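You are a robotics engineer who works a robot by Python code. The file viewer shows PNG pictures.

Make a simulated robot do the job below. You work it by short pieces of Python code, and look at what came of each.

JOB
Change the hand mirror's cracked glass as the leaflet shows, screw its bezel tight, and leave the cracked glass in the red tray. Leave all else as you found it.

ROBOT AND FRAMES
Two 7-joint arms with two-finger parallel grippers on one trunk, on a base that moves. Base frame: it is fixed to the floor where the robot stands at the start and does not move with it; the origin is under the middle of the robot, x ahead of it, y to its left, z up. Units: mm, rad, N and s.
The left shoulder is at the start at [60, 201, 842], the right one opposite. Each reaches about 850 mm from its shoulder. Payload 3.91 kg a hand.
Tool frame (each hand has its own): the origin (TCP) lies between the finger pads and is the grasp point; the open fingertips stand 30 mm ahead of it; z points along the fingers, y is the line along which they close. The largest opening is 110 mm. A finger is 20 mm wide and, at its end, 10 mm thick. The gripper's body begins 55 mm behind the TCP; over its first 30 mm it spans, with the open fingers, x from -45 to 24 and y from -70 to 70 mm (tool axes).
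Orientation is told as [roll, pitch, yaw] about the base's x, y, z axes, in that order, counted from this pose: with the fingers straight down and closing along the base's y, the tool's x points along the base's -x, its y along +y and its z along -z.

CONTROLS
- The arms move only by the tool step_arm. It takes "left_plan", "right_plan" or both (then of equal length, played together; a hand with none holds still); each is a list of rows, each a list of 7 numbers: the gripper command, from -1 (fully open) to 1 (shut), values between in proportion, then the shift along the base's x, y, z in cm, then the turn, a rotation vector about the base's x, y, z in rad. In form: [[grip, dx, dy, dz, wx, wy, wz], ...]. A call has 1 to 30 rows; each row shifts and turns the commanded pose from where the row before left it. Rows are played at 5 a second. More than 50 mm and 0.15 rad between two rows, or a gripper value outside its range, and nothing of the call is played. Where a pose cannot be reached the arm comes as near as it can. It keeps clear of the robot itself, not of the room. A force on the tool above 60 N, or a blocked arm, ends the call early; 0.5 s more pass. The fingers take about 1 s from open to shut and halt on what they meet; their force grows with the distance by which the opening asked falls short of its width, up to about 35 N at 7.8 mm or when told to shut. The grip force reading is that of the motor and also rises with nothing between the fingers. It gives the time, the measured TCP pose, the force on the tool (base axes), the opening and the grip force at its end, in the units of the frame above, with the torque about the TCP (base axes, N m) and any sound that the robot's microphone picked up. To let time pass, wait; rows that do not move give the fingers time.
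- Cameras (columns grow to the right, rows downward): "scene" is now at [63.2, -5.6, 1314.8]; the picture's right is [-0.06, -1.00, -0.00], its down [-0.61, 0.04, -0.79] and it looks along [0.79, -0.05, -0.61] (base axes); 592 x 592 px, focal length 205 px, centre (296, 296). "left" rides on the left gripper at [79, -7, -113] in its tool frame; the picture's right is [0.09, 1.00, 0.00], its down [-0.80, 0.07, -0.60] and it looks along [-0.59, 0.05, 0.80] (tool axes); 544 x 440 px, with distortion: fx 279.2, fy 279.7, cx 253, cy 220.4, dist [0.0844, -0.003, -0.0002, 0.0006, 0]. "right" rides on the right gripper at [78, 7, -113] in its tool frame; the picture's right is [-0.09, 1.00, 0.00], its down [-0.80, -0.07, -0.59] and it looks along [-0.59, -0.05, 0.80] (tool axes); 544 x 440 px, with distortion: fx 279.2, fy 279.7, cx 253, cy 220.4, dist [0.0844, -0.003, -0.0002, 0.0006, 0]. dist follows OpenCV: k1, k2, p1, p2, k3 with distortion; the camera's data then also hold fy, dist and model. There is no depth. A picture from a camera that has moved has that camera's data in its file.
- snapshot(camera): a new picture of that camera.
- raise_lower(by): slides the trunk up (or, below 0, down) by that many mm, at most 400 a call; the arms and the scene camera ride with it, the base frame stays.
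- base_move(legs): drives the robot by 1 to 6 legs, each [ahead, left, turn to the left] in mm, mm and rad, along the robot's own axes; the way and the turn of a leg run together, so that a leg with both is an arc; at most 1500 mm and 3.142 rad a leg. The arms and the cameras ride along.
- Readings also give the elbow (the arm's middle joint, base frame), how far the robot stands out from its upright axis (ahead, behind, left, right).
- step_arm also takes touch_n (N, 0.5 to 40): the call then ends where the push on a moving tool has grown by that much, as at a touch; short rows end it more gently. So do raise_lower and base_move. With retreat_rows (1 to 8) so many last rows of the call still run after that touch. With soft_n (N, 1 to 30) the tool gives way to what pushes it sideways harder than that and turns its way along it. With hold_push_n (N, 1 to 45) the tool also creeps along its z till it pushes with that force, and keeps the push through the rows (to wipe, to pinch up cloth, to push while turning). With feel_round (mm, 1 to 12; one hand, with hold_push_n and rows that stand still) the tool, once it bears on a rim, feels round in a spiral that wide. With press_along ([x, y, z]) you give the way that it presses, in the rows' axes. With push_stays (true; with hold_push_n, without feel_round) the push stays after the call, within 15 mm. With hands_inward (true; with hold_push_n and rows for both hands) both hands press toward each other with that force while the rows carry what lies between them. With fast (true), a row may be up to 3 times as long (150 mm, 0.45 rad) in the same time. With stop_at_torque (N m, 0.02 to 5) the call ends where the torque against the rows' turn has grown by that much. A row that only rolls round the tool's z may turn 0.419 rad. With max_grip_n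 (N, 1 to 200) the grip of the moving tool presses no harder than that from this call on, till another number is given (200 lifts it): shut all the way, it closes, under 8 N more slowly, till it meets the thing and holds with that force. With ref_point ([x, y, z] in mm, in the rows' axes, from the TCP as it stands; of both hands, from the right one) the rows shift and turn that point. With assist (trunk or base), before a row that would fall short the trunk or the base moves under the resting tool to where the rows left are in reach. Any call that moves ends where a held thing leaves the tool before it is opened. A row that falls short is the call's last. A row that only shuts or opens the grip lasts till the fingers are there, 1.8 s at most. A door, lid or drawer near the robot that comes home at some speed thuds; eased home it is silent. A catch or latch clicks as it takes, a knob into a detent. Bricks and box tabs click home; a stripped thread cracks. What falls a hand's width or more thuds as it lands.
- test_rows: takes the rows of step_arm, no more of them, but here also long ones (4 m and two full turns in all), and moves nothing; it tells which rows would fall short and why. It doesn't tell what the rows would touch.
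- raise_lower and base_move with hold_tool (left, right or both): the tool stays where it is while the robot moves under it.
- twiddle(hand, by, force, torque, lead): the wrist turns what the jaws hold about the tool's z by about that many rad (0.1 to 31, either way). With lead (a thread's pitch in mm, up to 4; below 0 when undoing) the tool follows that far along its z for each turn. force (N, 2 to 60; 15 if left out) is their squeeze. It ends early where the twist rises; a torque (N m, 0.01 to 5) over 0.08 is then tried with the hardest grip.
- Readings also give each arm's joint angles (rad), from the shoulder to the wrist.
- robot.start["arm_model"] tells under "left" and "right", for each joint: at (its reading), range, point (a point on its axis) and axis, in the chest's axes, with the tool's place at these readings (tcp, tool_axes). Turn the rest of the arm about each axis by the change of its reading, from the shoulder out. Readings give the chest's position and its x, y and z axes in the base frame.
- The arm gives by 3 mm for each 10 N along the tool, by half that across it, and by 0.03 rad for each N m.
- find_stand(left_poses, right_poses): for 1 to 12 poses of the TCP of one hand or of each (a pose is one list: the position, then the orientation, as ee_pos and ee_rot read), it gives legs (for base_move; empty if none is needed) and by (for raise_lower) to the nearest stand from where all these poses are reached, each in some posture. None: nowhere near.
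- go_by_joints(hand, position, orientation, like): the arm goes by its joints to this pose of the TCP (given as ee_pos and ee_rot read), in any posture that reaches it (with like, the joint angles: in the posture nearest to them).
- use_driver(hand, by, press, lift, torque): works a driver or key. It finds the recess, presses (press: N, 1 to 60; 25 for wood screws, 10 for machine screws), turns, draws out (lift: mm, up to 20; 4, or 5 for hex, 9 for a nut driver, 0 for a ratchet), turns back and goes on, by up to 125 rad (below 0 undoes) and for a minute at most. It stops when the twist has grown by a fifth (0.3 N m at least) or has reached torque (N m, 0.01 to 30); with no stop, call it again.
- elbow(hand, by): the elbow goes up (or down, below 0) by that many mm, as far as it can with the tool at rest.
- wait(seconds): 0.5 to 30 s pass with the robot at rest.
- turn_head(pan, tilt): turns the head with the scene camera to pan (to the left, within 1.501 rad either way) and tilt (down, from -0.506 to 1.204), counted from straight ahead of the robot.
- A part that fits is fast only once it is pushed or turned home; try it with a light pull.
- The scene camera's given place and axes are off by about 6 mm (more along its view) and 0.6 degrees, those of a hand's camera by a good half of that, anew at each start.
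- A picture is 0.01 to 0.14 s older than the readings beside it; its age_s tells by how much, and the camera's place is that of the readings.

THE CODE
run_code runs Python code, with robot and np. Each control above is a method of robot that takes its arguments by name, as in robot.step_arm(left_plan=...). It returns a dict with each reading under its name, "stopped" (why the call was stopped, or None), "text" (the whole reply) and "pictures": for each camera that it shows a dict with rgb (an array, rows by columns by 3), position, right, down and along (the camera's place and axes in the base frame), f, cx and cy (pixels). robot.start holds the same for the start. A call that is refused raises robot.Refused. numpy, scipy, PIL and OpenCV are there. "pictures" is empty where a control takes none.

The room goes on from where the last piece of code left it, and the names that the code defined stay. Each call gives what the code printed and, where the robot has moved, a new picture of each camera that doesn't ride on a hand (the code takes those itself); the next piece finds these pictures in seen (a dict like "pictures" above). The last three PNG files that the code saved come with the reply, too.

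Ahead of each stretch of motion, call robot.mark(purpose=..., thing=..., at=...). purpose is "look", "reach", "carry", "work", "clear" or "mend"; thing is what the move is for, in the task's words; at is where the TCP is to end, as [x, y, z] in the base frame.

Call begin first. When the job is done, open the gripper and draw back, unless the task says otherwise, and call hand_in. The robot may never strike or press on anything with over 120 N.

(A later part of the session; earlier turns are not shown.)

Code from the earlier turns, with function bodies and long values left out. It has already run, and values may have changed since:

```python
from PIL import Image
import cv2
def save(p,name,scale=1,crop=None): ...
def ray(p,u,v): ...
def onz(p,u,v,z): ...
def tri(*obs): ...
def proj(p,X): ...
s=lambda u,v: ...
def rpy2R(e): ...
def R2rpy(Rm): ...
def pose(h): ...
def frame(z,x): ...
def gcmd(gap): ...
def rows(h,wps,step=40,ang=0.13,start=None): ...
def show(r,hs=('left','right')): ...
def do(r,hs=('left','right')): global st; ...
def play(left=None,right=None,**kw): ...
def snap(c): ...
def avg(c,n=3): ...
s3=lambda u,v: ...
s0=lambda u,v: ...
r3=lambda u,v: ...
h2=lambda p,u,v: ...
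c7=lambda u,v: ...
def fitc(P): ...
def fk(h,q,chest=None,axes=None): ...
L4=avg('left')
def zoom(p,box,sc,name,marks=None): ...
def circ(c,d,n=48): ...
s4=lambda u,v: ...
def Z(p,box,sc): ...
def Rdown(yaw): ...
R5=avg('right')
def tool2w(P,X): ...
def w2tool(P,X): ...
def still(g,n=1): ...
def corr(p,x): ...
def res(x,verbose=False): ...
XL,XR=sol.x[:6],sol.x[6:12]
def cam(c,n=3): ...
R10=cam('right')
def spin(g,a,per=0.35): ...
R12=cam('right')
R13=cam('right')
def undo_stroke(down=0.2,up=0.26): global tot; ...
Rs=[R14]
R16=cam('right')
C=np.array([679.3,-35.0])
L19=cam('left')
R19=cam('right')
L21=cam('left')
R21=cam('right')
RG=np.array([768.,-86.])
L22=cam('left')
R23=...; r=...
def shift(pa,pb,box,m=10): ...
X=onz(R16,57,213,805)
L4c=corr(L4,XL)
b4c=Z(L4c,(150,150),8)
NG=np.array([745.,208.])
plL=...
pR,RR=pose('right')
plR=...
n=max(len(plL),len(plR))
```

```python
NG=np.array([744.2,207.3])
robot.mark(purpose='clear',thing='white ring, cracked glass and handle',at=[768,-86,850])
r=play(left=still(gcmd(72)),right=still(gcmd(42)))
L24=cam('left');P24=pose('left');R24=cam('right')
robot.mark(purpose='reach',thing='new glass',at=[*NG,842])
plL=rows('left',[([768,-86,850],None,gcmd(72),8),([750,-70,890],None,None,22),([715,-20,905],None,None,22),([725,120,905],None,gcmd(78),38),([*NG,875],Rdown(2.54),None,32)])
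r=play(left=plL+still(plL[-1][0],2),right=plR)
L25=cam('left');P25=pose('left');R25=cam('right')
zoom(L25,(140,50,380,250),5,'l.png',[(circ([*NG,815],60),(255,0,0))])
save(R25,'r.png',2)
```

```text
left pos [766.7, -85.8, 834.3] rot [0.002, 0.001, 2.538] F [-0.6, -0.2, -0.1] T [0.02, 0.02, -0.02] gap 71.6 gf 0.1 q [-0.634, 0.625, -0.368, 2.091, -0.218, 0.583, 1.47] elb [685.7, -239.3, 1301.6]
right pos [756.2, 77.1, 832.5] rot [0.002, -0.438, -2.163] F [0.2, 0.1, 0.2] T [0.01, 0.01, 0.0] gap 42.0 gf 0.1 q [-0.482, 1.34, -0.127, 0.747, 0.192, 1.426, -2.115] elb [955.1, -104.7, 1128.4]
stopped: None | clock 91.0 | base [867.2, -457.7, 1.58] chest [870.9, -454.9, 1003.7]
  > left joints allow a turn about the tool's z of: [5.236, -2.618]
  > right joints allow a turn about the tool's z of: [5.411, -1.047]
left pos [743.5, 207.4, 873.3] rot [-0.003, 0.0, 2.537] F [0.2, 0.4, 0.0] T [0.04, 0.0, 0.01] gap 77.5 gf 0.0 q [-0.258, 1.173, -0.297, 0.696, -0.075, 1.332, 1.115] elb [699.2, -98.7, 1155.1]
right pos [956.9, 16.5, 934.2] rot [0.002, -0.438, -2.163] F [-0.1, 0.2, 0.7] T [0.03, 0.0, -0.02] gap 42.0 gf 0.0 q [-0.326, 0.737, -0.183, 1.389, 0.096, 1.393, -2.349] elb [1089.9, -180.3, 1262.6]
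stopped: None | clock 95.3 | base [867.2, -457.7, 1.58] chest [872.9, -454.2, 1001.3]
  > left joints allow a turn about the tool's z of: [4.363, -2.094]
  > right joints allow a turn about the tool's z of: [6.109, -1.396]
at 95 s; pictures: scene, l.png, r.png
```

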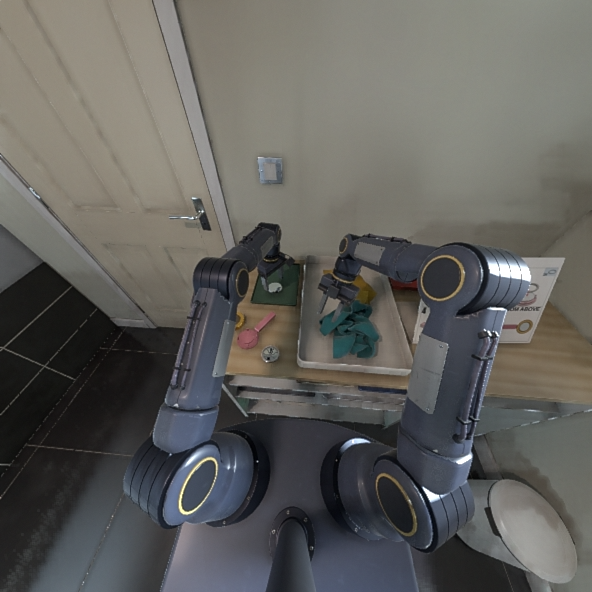

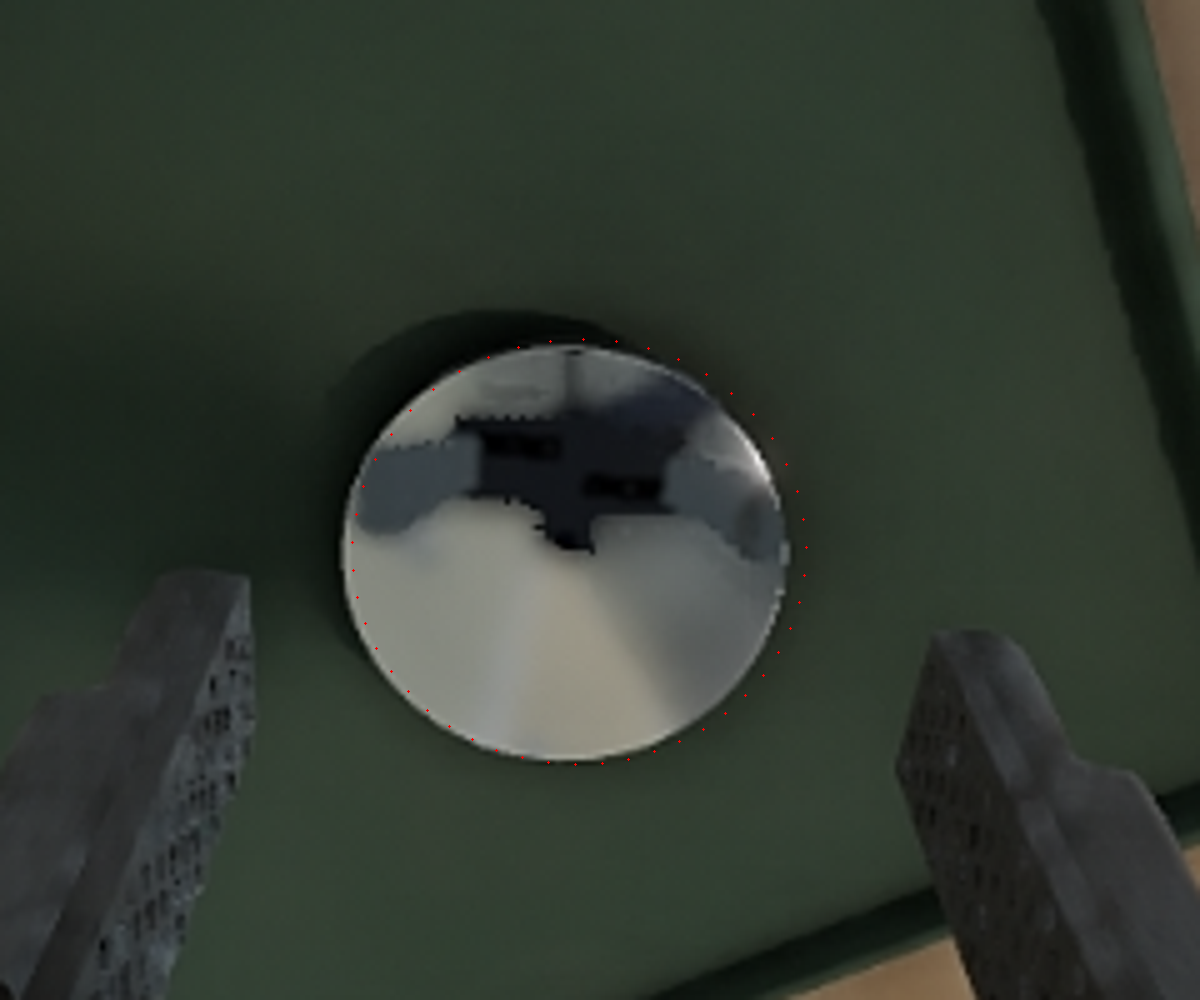

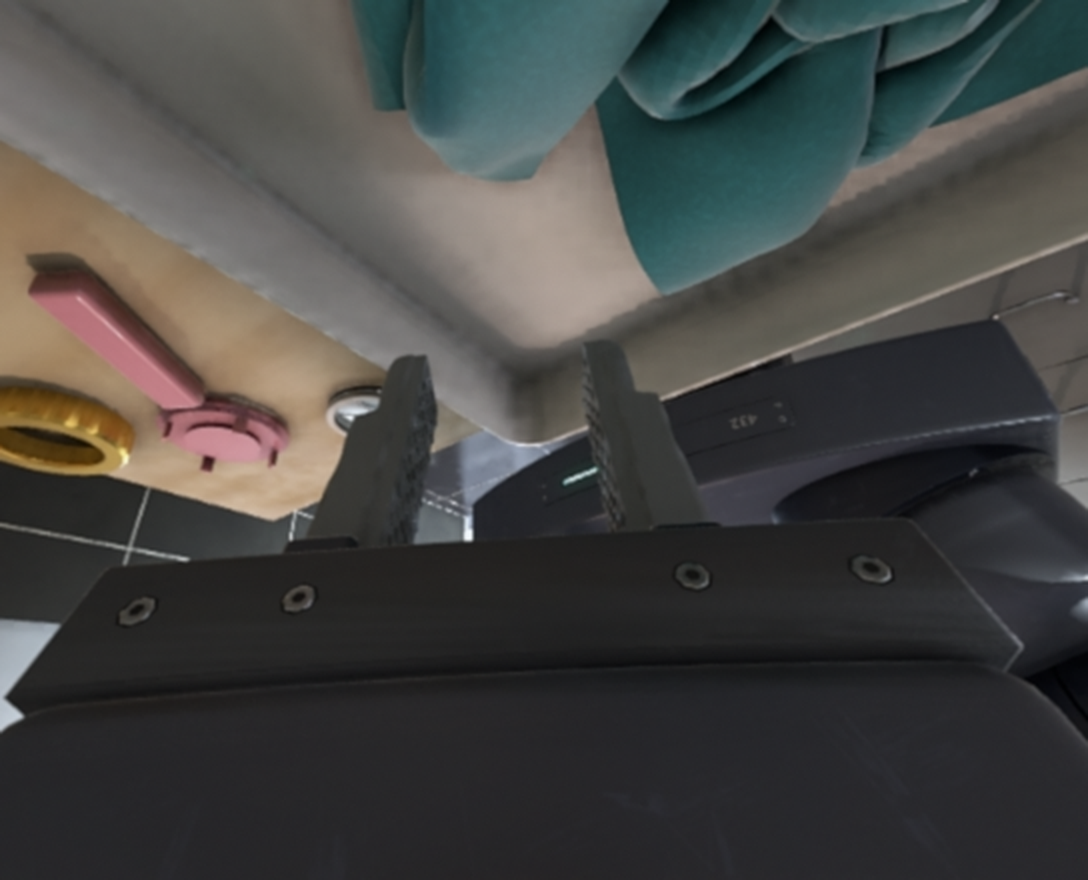

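```python
a25=Z(L25,(140,50),5)
e25=[(342,550),(789,552),(570,344),(565,761),(400,412),(727,412),(727,700),(405,695)]
for z in (810,812,814,816):
    print(z,fitc([onz(*a25(*a),z) for a in e25]),fitc([onz(*b4c(u_,v_),z) for u_,v_ in [(350,675),(665,690),(505,561),(512,804),(395,595),(625,770),(620,600),(395,765)]]))
R5c=corr(R5,XR)
zoom(R5c,(0,0,130,60),9,'a.png',[(circ([744.6,209.6,812],59.6,120),(255,0,0))])
zoom(R25,(0,170,200,250),7,'b.png',[(circ([*C,814],44,60),(0,255,0))])
```

```text
810 (array([742.88, 209.98]), np.float64(60.7), 0.19) (array([744.67, 211.33]), np.float64(60.88), 0.45)
812 (array([743.69, 209.52]), np.float64(60.01), 0.18) (array([744.47, 209.68]), np.float64(60.52), 0.45)
814 (array([744.5 , 209.05]), np.float64(59.33), 0.18) (array([744.26, 208.03]), np.float64(60.16), 0.45)
816 (array([745.31, 208.59]), np.float64(58.64), 0.18) (array([744.06, 206.37]), np.float64(59.8), 0.44)
at 95 s; pictures: a.png, b.png
```

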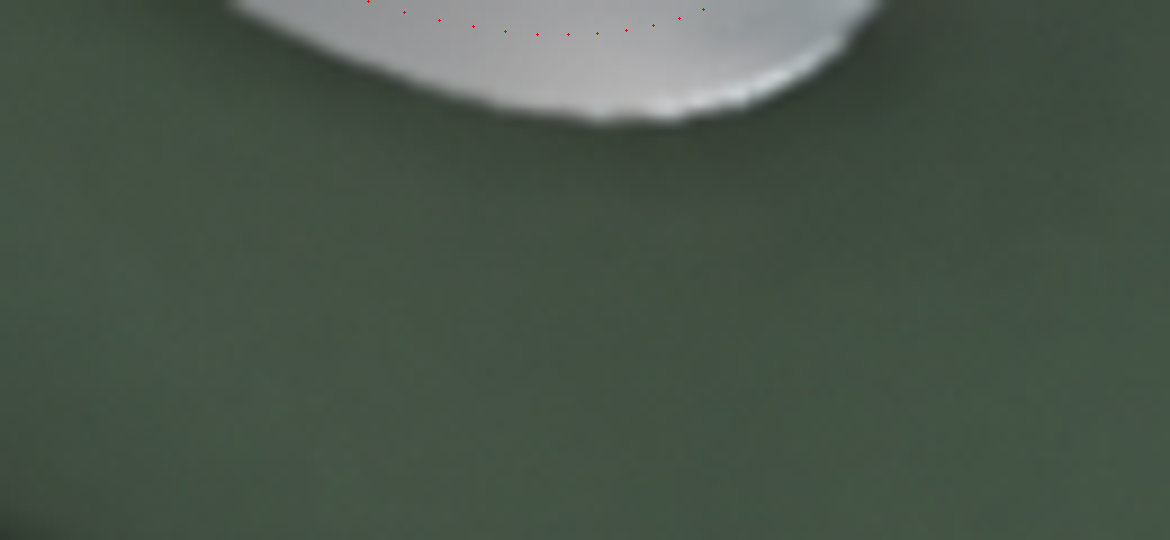

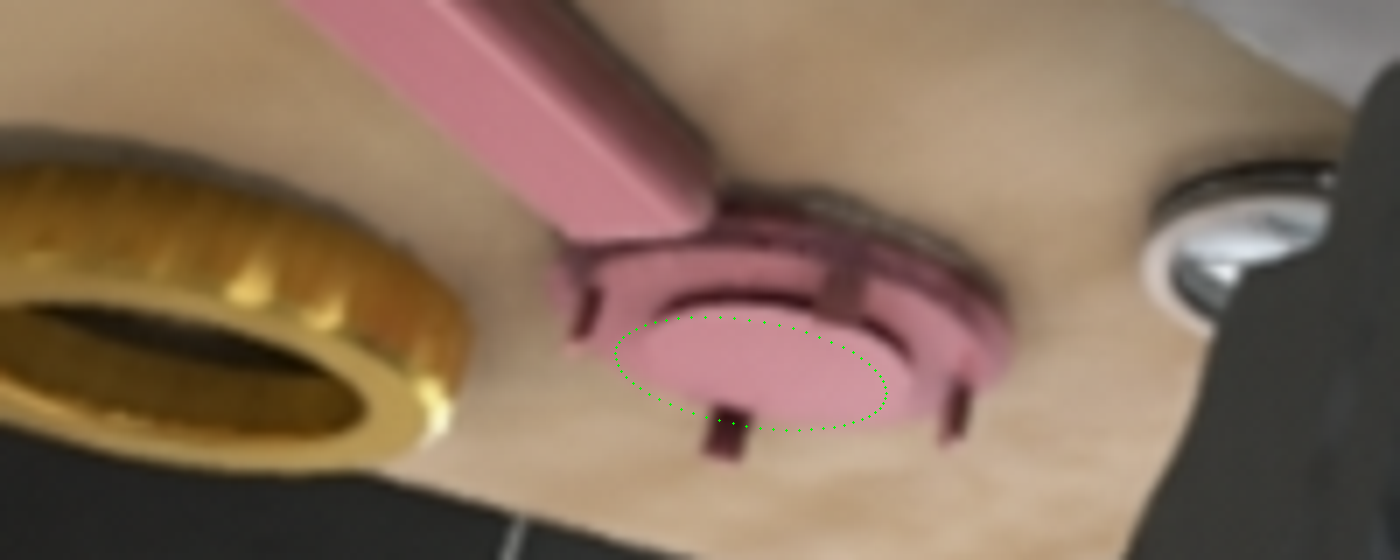

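```python
NG=np.array([744.1,209.3])
r=play(left=rows('left',[([*NG,848],Rdown(2.54),gcmd(72),13),([*NG,839],None,None,5)])+still(gcmd(72),1))
L26=cam('left');P26=pose('left')
zoom(L26,(140,70,380,270),5,'l.png',[(circ([*NG,813],59.6),(255,0,0))])
```

```text
left pos [745.6, 208.7, 838.7] rot [-0.001, 0.001, 2.539] F [0.1, 0.1, -0.5] T [0.02, -0.01, 0.04] gap 71.4 gf 0.1 q [-0.241, 1.22, -0.295, 0.709, -0.073, 1.272, 1.117] elb [701.1, -90.8, 1141.1]
stopped: None | clock 96.5 | base [867.2, -457.7, 1.58] chest [873.0, -454.2, 1001.3]
  > left joints allow a turn about the tool's z of: [4.363, -2.094]
at 97 s; pictures: scene, l.png
```

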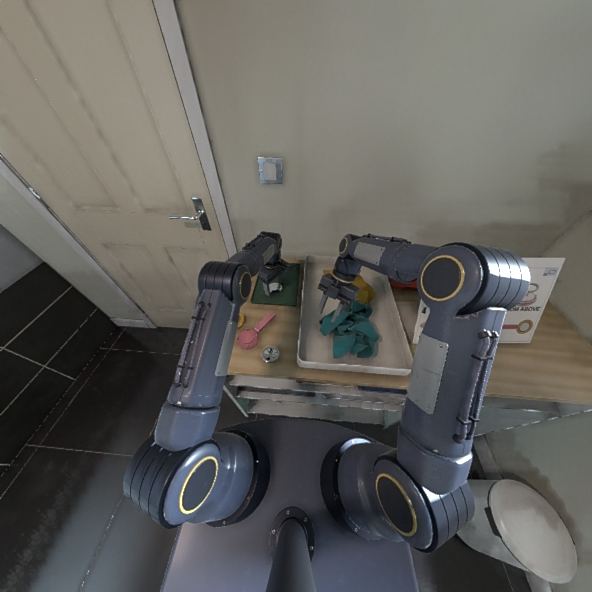

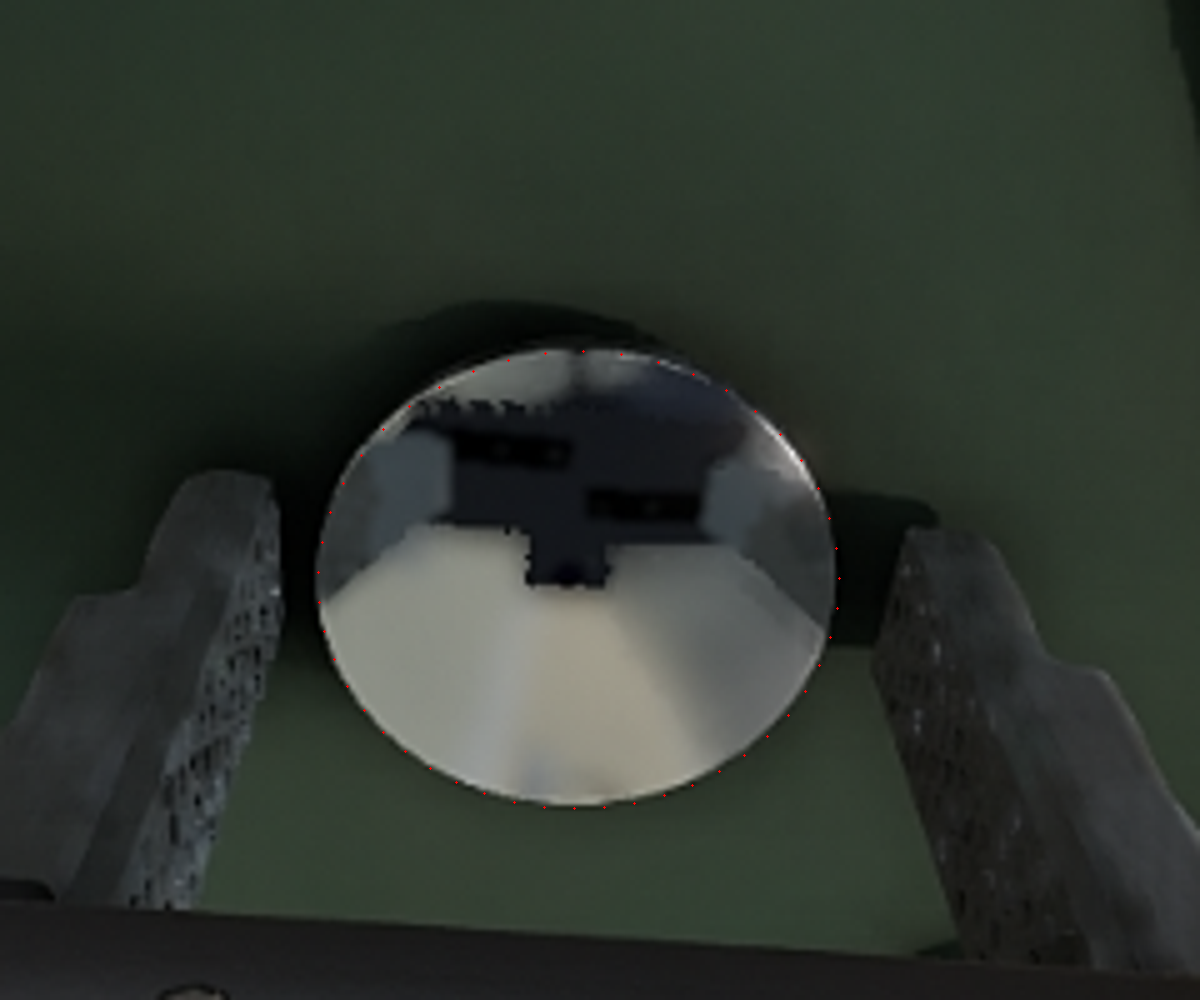

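```python
r=play(left=[[1,-0.1,0.05,0,0,0,0]]+still(1),max_grip_n=9)
L27=cam('left');P27=pose('left')
if 56<r['left_finger_gap']<62:
    robot.mark(purpose='carry',thing='new glass',at=[*C,843])
    p=np.array([744.5,209.2,838.9])
    pl=rows('left',[(p+[0,0,10],None,None,5),([741,195,868],None,None,12),([690,5,872],None,None,28),([*C,864],Rdown(2.54),None,14)],start=(p,Rdown(2.54)))
    r=play(left=pl+still(1,2))
    L28=cam('left');P28=pose('left');R28=cam('right')
    Image.fromarray(np.hstack([zoom(p_,(160,70,360,250),4,None) for p_ in (L27,L21)])).save('a.png')
    zoom(L28,(160,70,360,250),6,'l.png')
    zoom(R28,(40,180,180,280),8,'r.png')
```

```text
left pos [743.6, 209.9, 840.0] rot [-0.001, -0.001, 2.539] F [-0.5, -0.1, 0.1] T [-0.02, 0.02, 0.03] gap 59.3 gf 8.2 q [-0.237, 1.225, -0.295, 0.696, -0.073, 1.278, 1.115] elb [703.0, -86.7, 1135.7]
stopped: None | clock 98.0 | base [867.2, -457.7, 1.58] chest [873.0, -454.2, 1001.3]
  > left joints allow a turn about the tool's z of: [4.363, -2.094]
left pos [678.3, -36.9, 865.8] rot [-0.003, -0.001, 2.539] F [-0.2, -0.8, -0.4] T [0.03, 0.06, 0.02] gap 59.1 gf 7.8 q [-0.431, 0.524, -0.426, 1.95, -0.211, 0.737, 1.176] elb [633.2, -244.2, 1301.2]
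stopped: None | clock 101.8 | base [867.2, -457.7, 1.58] chest [871.2, -454.9, 1001.7]
  > left joints allow a turn about the tool's z of: [4.712, -2.967]
at 102 s; pictures: scene, a.png, l.png, r.png
```

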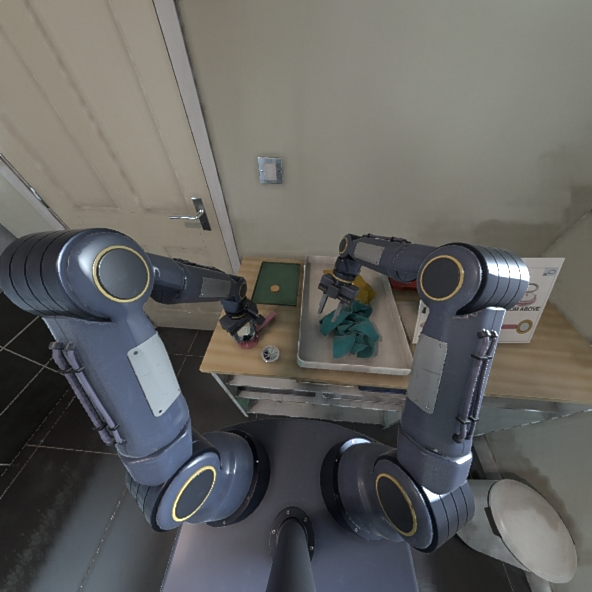

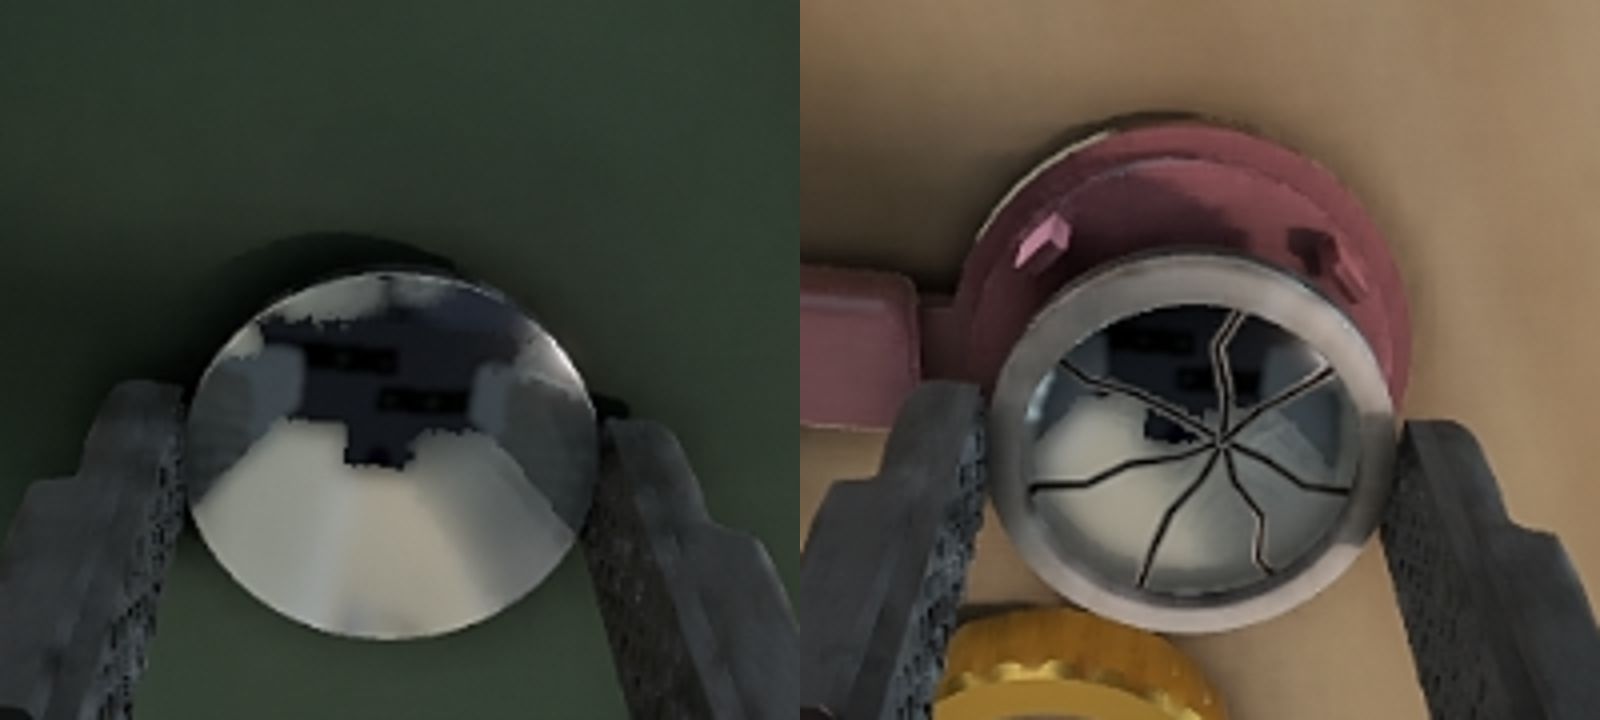

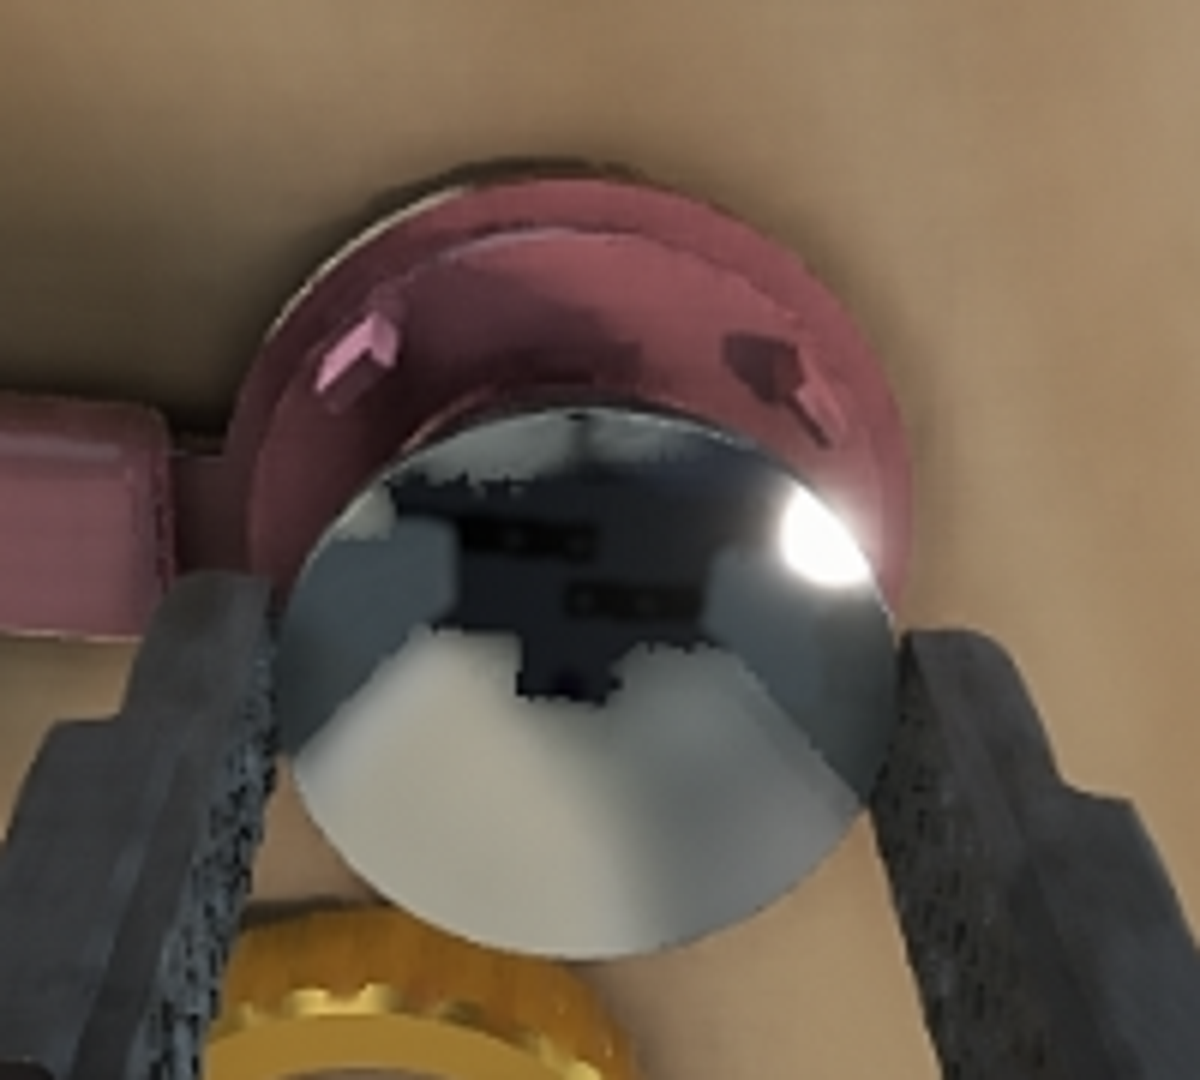

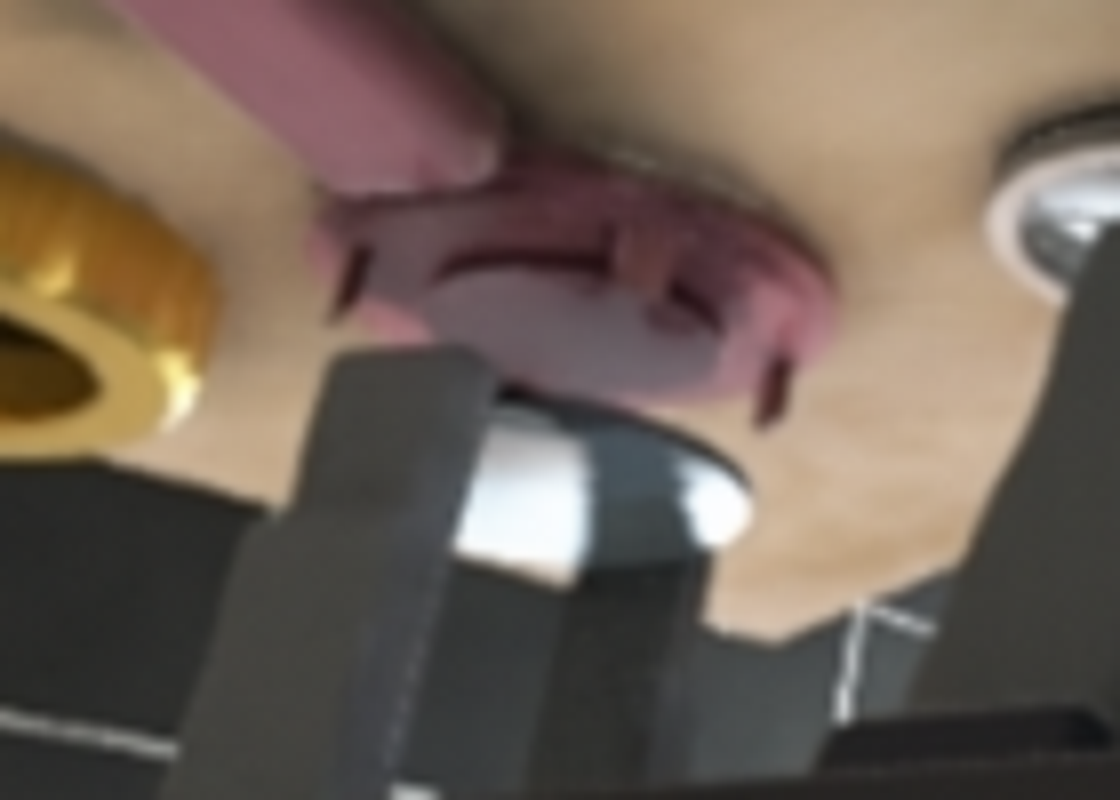

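```python
a19=Z(L19,(160,90),6);a28=Z(L28,(160,70),6)
for z in (819,821,823):
    Q=np.array([onz(*a19(*a),z) for a in [(332,338),(851,377),(770,788),(333,760)]]);c=Q.mean(0)
    print(z,c.round(2),np.linalg.norm(Q-c,axis=1).round(2),np.degrees(np.arctan2(*(Q-c)[:,1::-1].T)).round(1))
e28=[(278,680),(897,680),(585,407),(585,961),(362,492),(808,492),(812,873),(360,873)]
for tz in (25,26,27,28):
    z=P28[0][2]-tz;c,d,e=fitc([onz(*a28(*a),z) for a in e28]);print(tz,w2tool(P28,[*c,z]).round(2),d,e)
def posts(c,ang,z=821,r0=31.3,r1=33.3,w=3.5):
    out=[]
    for k in range(4):
        a=ang+np.pi/4+k*np.pi/2;e=np.array([np.cos(a),np.sin(a)]);t=np.array([-e[1],e[0]])
        out+=[[*(c+e*rr+t*s_),z] for rr in (r0,r1) for s_ in np.linspace(-w,w,8)]
    return np.array(out)
ims=[zoom(p_,(200,115,320,170),12,None,[(posts(C,0.97),(0,255,0))]) for p_ in (L19,L28)]
Image.fromarray(np.vstack(ims)).save('a.png')
```

```text
819 [679.52 -35.47 819.  ] [32.3  32.33 32.32 32.29] [  11.5  -79.1 -168.5  100.9]
821 [680.52 -36.   821.  ] [31.84 31.87 31.86 31.83] [  11.5  -79.1 -168.5  100.9]
823 [681.53 -36.53 823.  ] [31.39 31.42 31.41 31.38] [  11.5  -79.1 -168.5  100.9]
25 [[ 0.73  1.53 24.99]] 58.56 0.19
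26 [[ 0.16  1.61 26.  ]] 58.98 0.2
27 [[-0.41  1.68 27.  ]] 59.4 0.2
28 [[-0.97  1.75 28.  ]] 59.82 0.2
at 102 s; pictures: a.png
```

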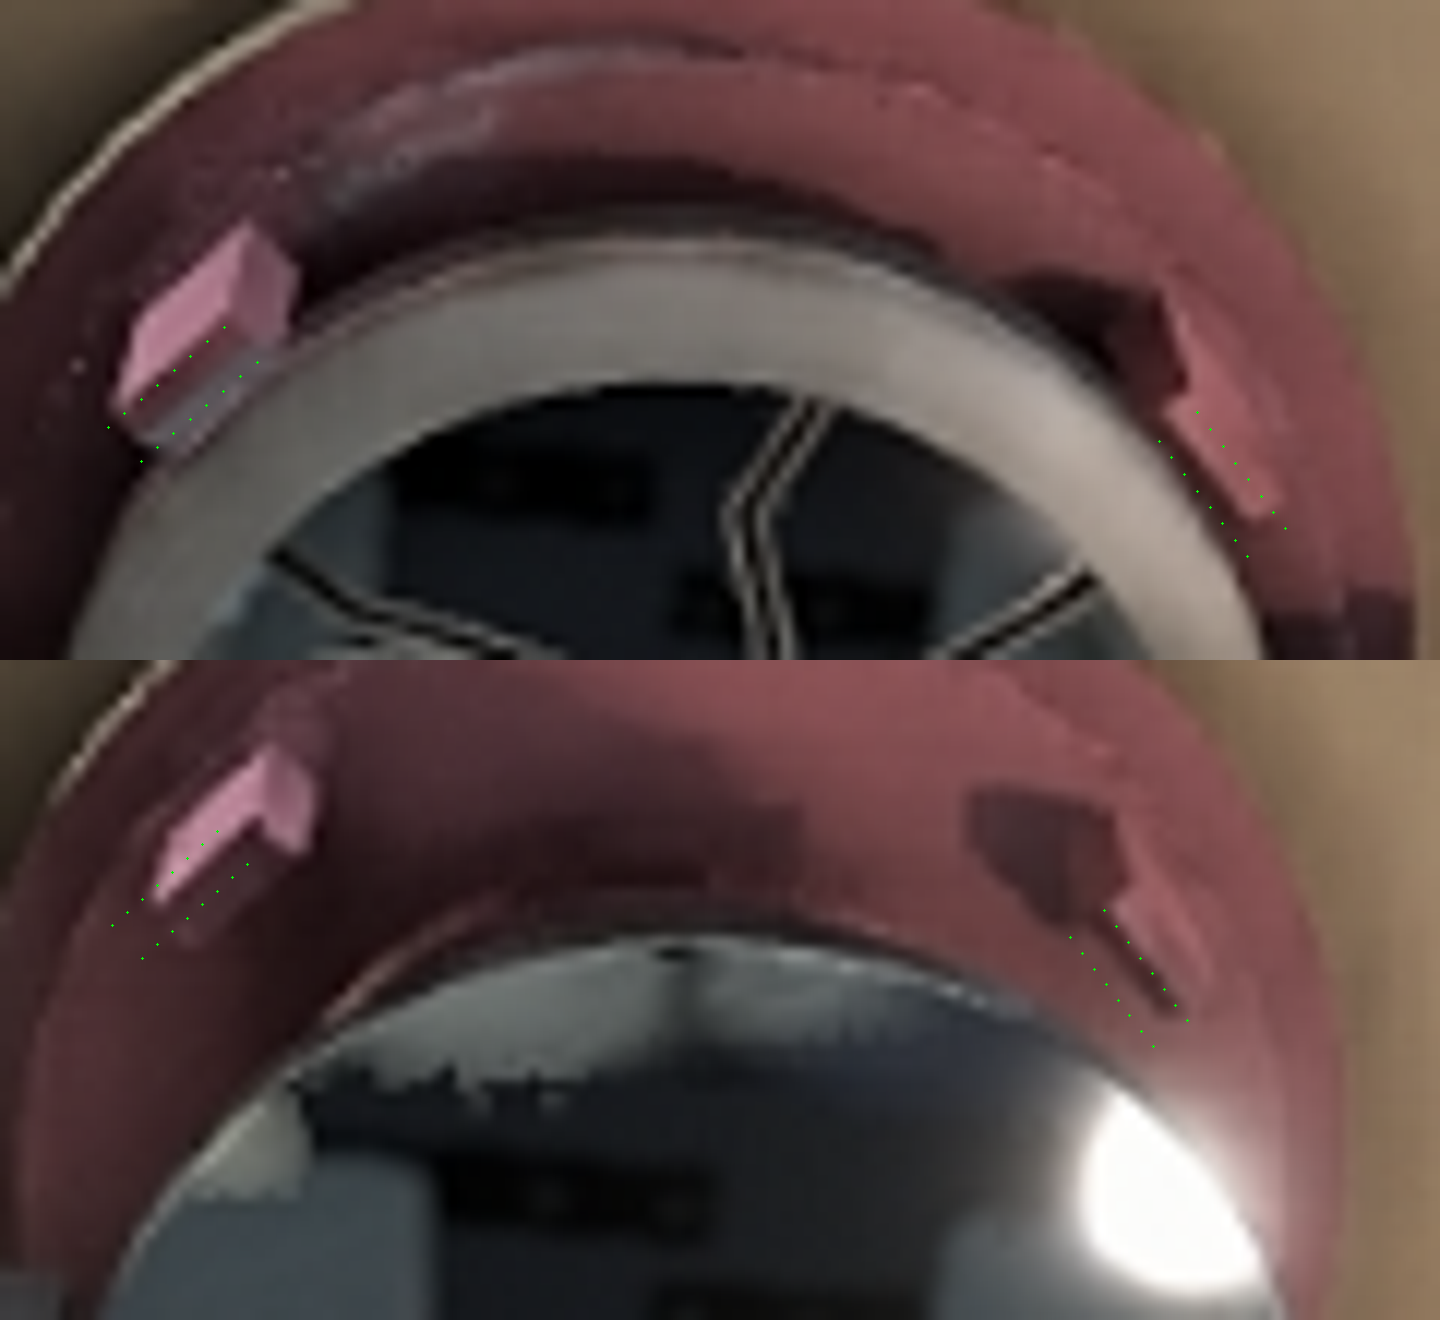

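```python
z19=Z(L19,(200,115),12);z28=Z(L28,(200,115),12)
C19=np.array([679.52,-35.47,819])
F19=np.array([onz(*z19(*a),819) for a in [(117,402),(230,312),(1188,392)]])-C19
F28=np.array([onz(*z28(a[0],a[1]-660),819) for a in [(155,903),(260,818),(1130,885)]])
print(F19.round(2),(F28-F19).round(2))
Cb=(F28-F19).mean(0)
gl=tool2w(P28,[-0.3,1.67,26.8])[0]
print(Cb,gl,Cb-gl)
d=(Cb-gl)[:2]
r=play(left=[[1,d[0]/20,d[1]/20,-0.55,0,0,0]]*2+[[1,0,0,-0.2,0,0,0]]+still(1,2))
L29=cam('left');P29=pose('left');R29=cam('right')
zoom(L29,(200,115,320,170),12,'a.png')
zoom(L29,(160,70,360,250),6,'l.png',[(posts(Cb[:2],0.98,819),(0,255,0))])
zoom(R29,(40,180,180,280),8,'r.png')
```

```text
[[ 32.08   9.69   0.  ]
 [ 33.04   3.14   0.  ]
 [  9.5  -31.56   0.  ]] [[678.74 -36.93 819.  ]
 [678.7  -37.02 819.  ]
 [679.09 -37.01 819.  ]]
[678.84504254 -36.98783787 819.        ] [677.12980583 -38.02438943 838.99542401] [  1.71523671   1.03655156 -19.99542401]
left pos [681.8, -35.6, 850.9] rot [-0.001, -0.001, 2.539] F [0.4, -0.2, -0.2] T [-0.01, 0.0, -0.03] gap 59.1 gf 7.8 q [-0.417, 0.56, -0.421, 1.953, -0.204, 0.696, 1.175] elb [638.3, -231.4, 1296.9]
stopped: None | clock 102.9 | base [867.2, -457.7, 1.58] chest [871.3, -454.9, 1001.7]
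  > left joints allow a turn about the tool's z of: [4.887, -2.967]
at 103 s; pictures: scene, a.png, l.png, r.png
```

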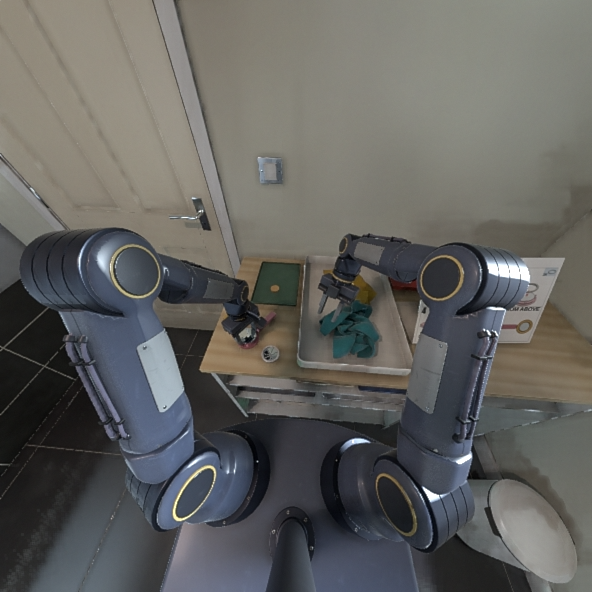

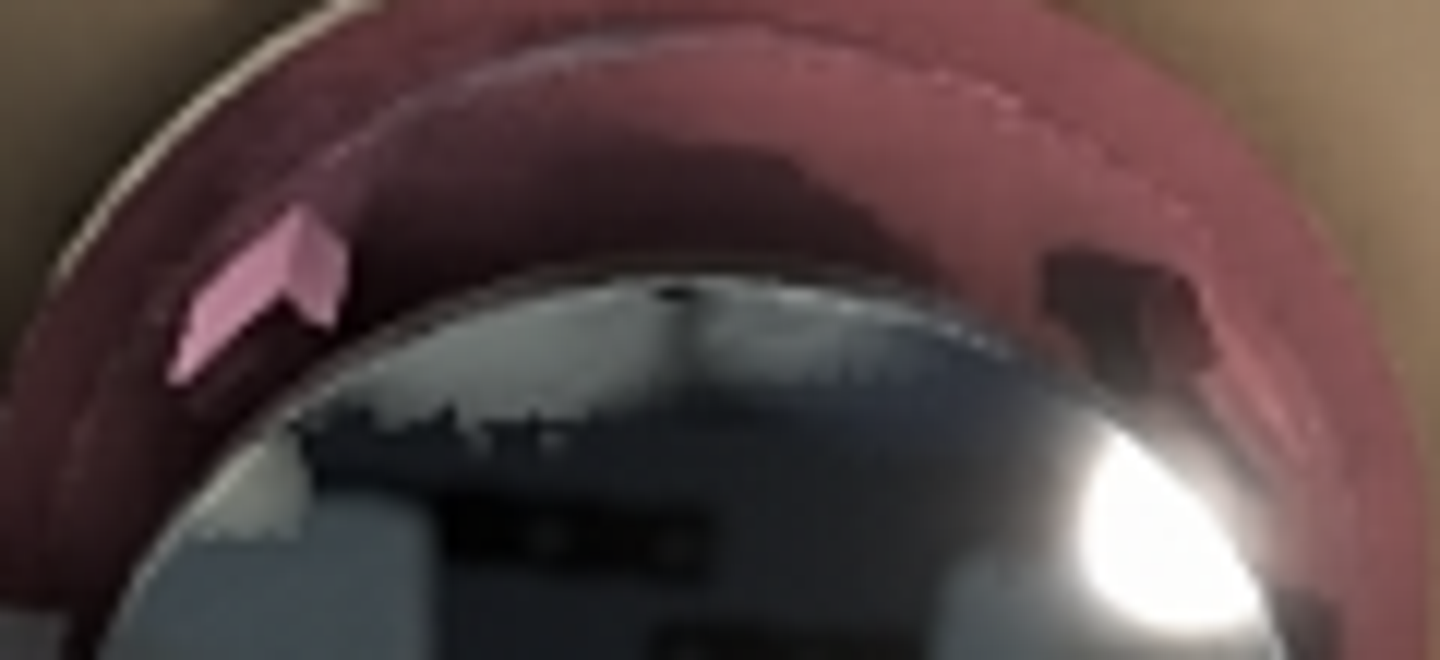

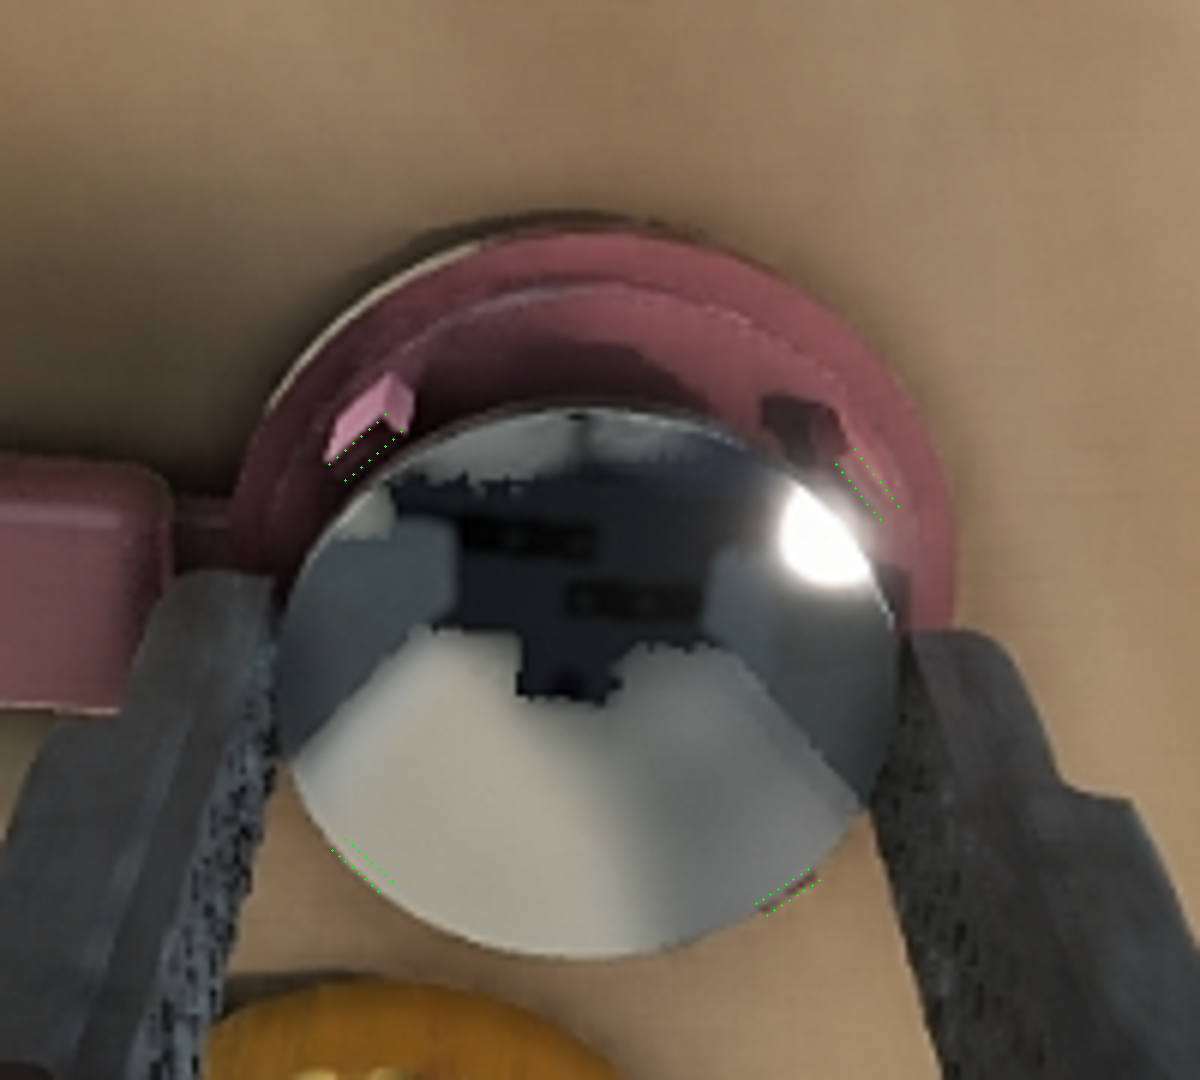

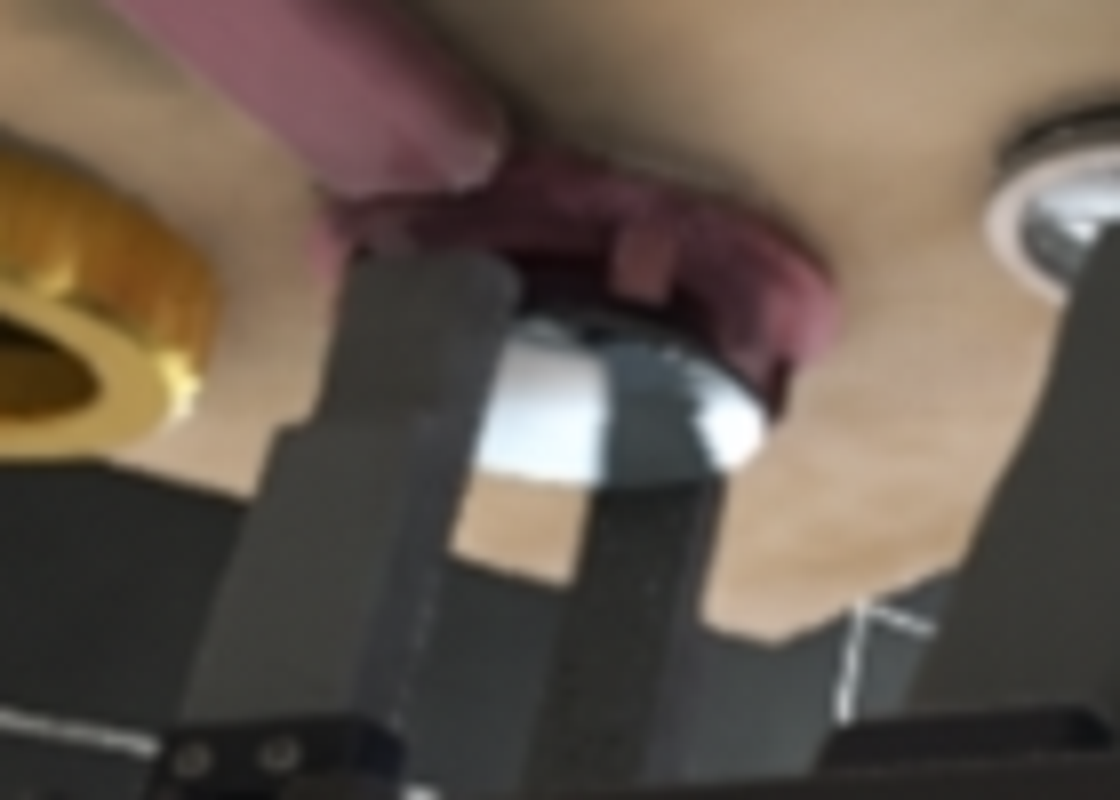

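```python
z29=Z(L29,(200,115),12)
F29=np.array([onz(*z29(*a),819) for a in [(170,382),(283,290),(1216,356)]])
Cb=(F29-F19).mean(0);gl=tool2w(P29,[-0.3,1.67,26.8])[0]
print((F29-F19).round(2),gl,Cb-gl)
d=(Cb-gl)[:2]
if np.linalg.norm(d)<3:
    r=play(left=[[1,d[0]/10,d[1]/10,-0.05,0,0,0]]+[[1,0,0,-0.1,0,0,0]]*9,touch_n=2)
    L30=cam('left');P30=pose('left');R30=cam('right')
    zoom(L30,(160,70,360,250),6,'l.png')
    zoom(R30,(40,180,180,280),8,'r.png')
```

```text
[[679.16 -36.63 819.  ]
 [679.23 -36.82 819.  ]
 [679.6  -36.96 819.  ]] [680.59942535 -36.76855605 824.0986568 ] [-1.27055399 -0.03767336 -5.0986568 ]
left pos [679.7, -35.0, 842.9] rot [-0.001, -0.001, 2.539] F [-0.8, 0.3, 0.4] T [-0.04, 0.01, 0.0] gap 59.1 gf 7.9 q [-0.401, 0.581, -0.419, 1.957, -0.201, 0.668, 1.166] elb [643.2, -228.0, 1291.9]
stopped: None | clock 105.1 | base [867.2, -457.7, 1.58] chest [871.3, -454.9, 1001.7]
  > left joints allow a turn about the tool's z of: [4.887, -2.967]
at 105 s; pictures: scene, l.png, r.png
```

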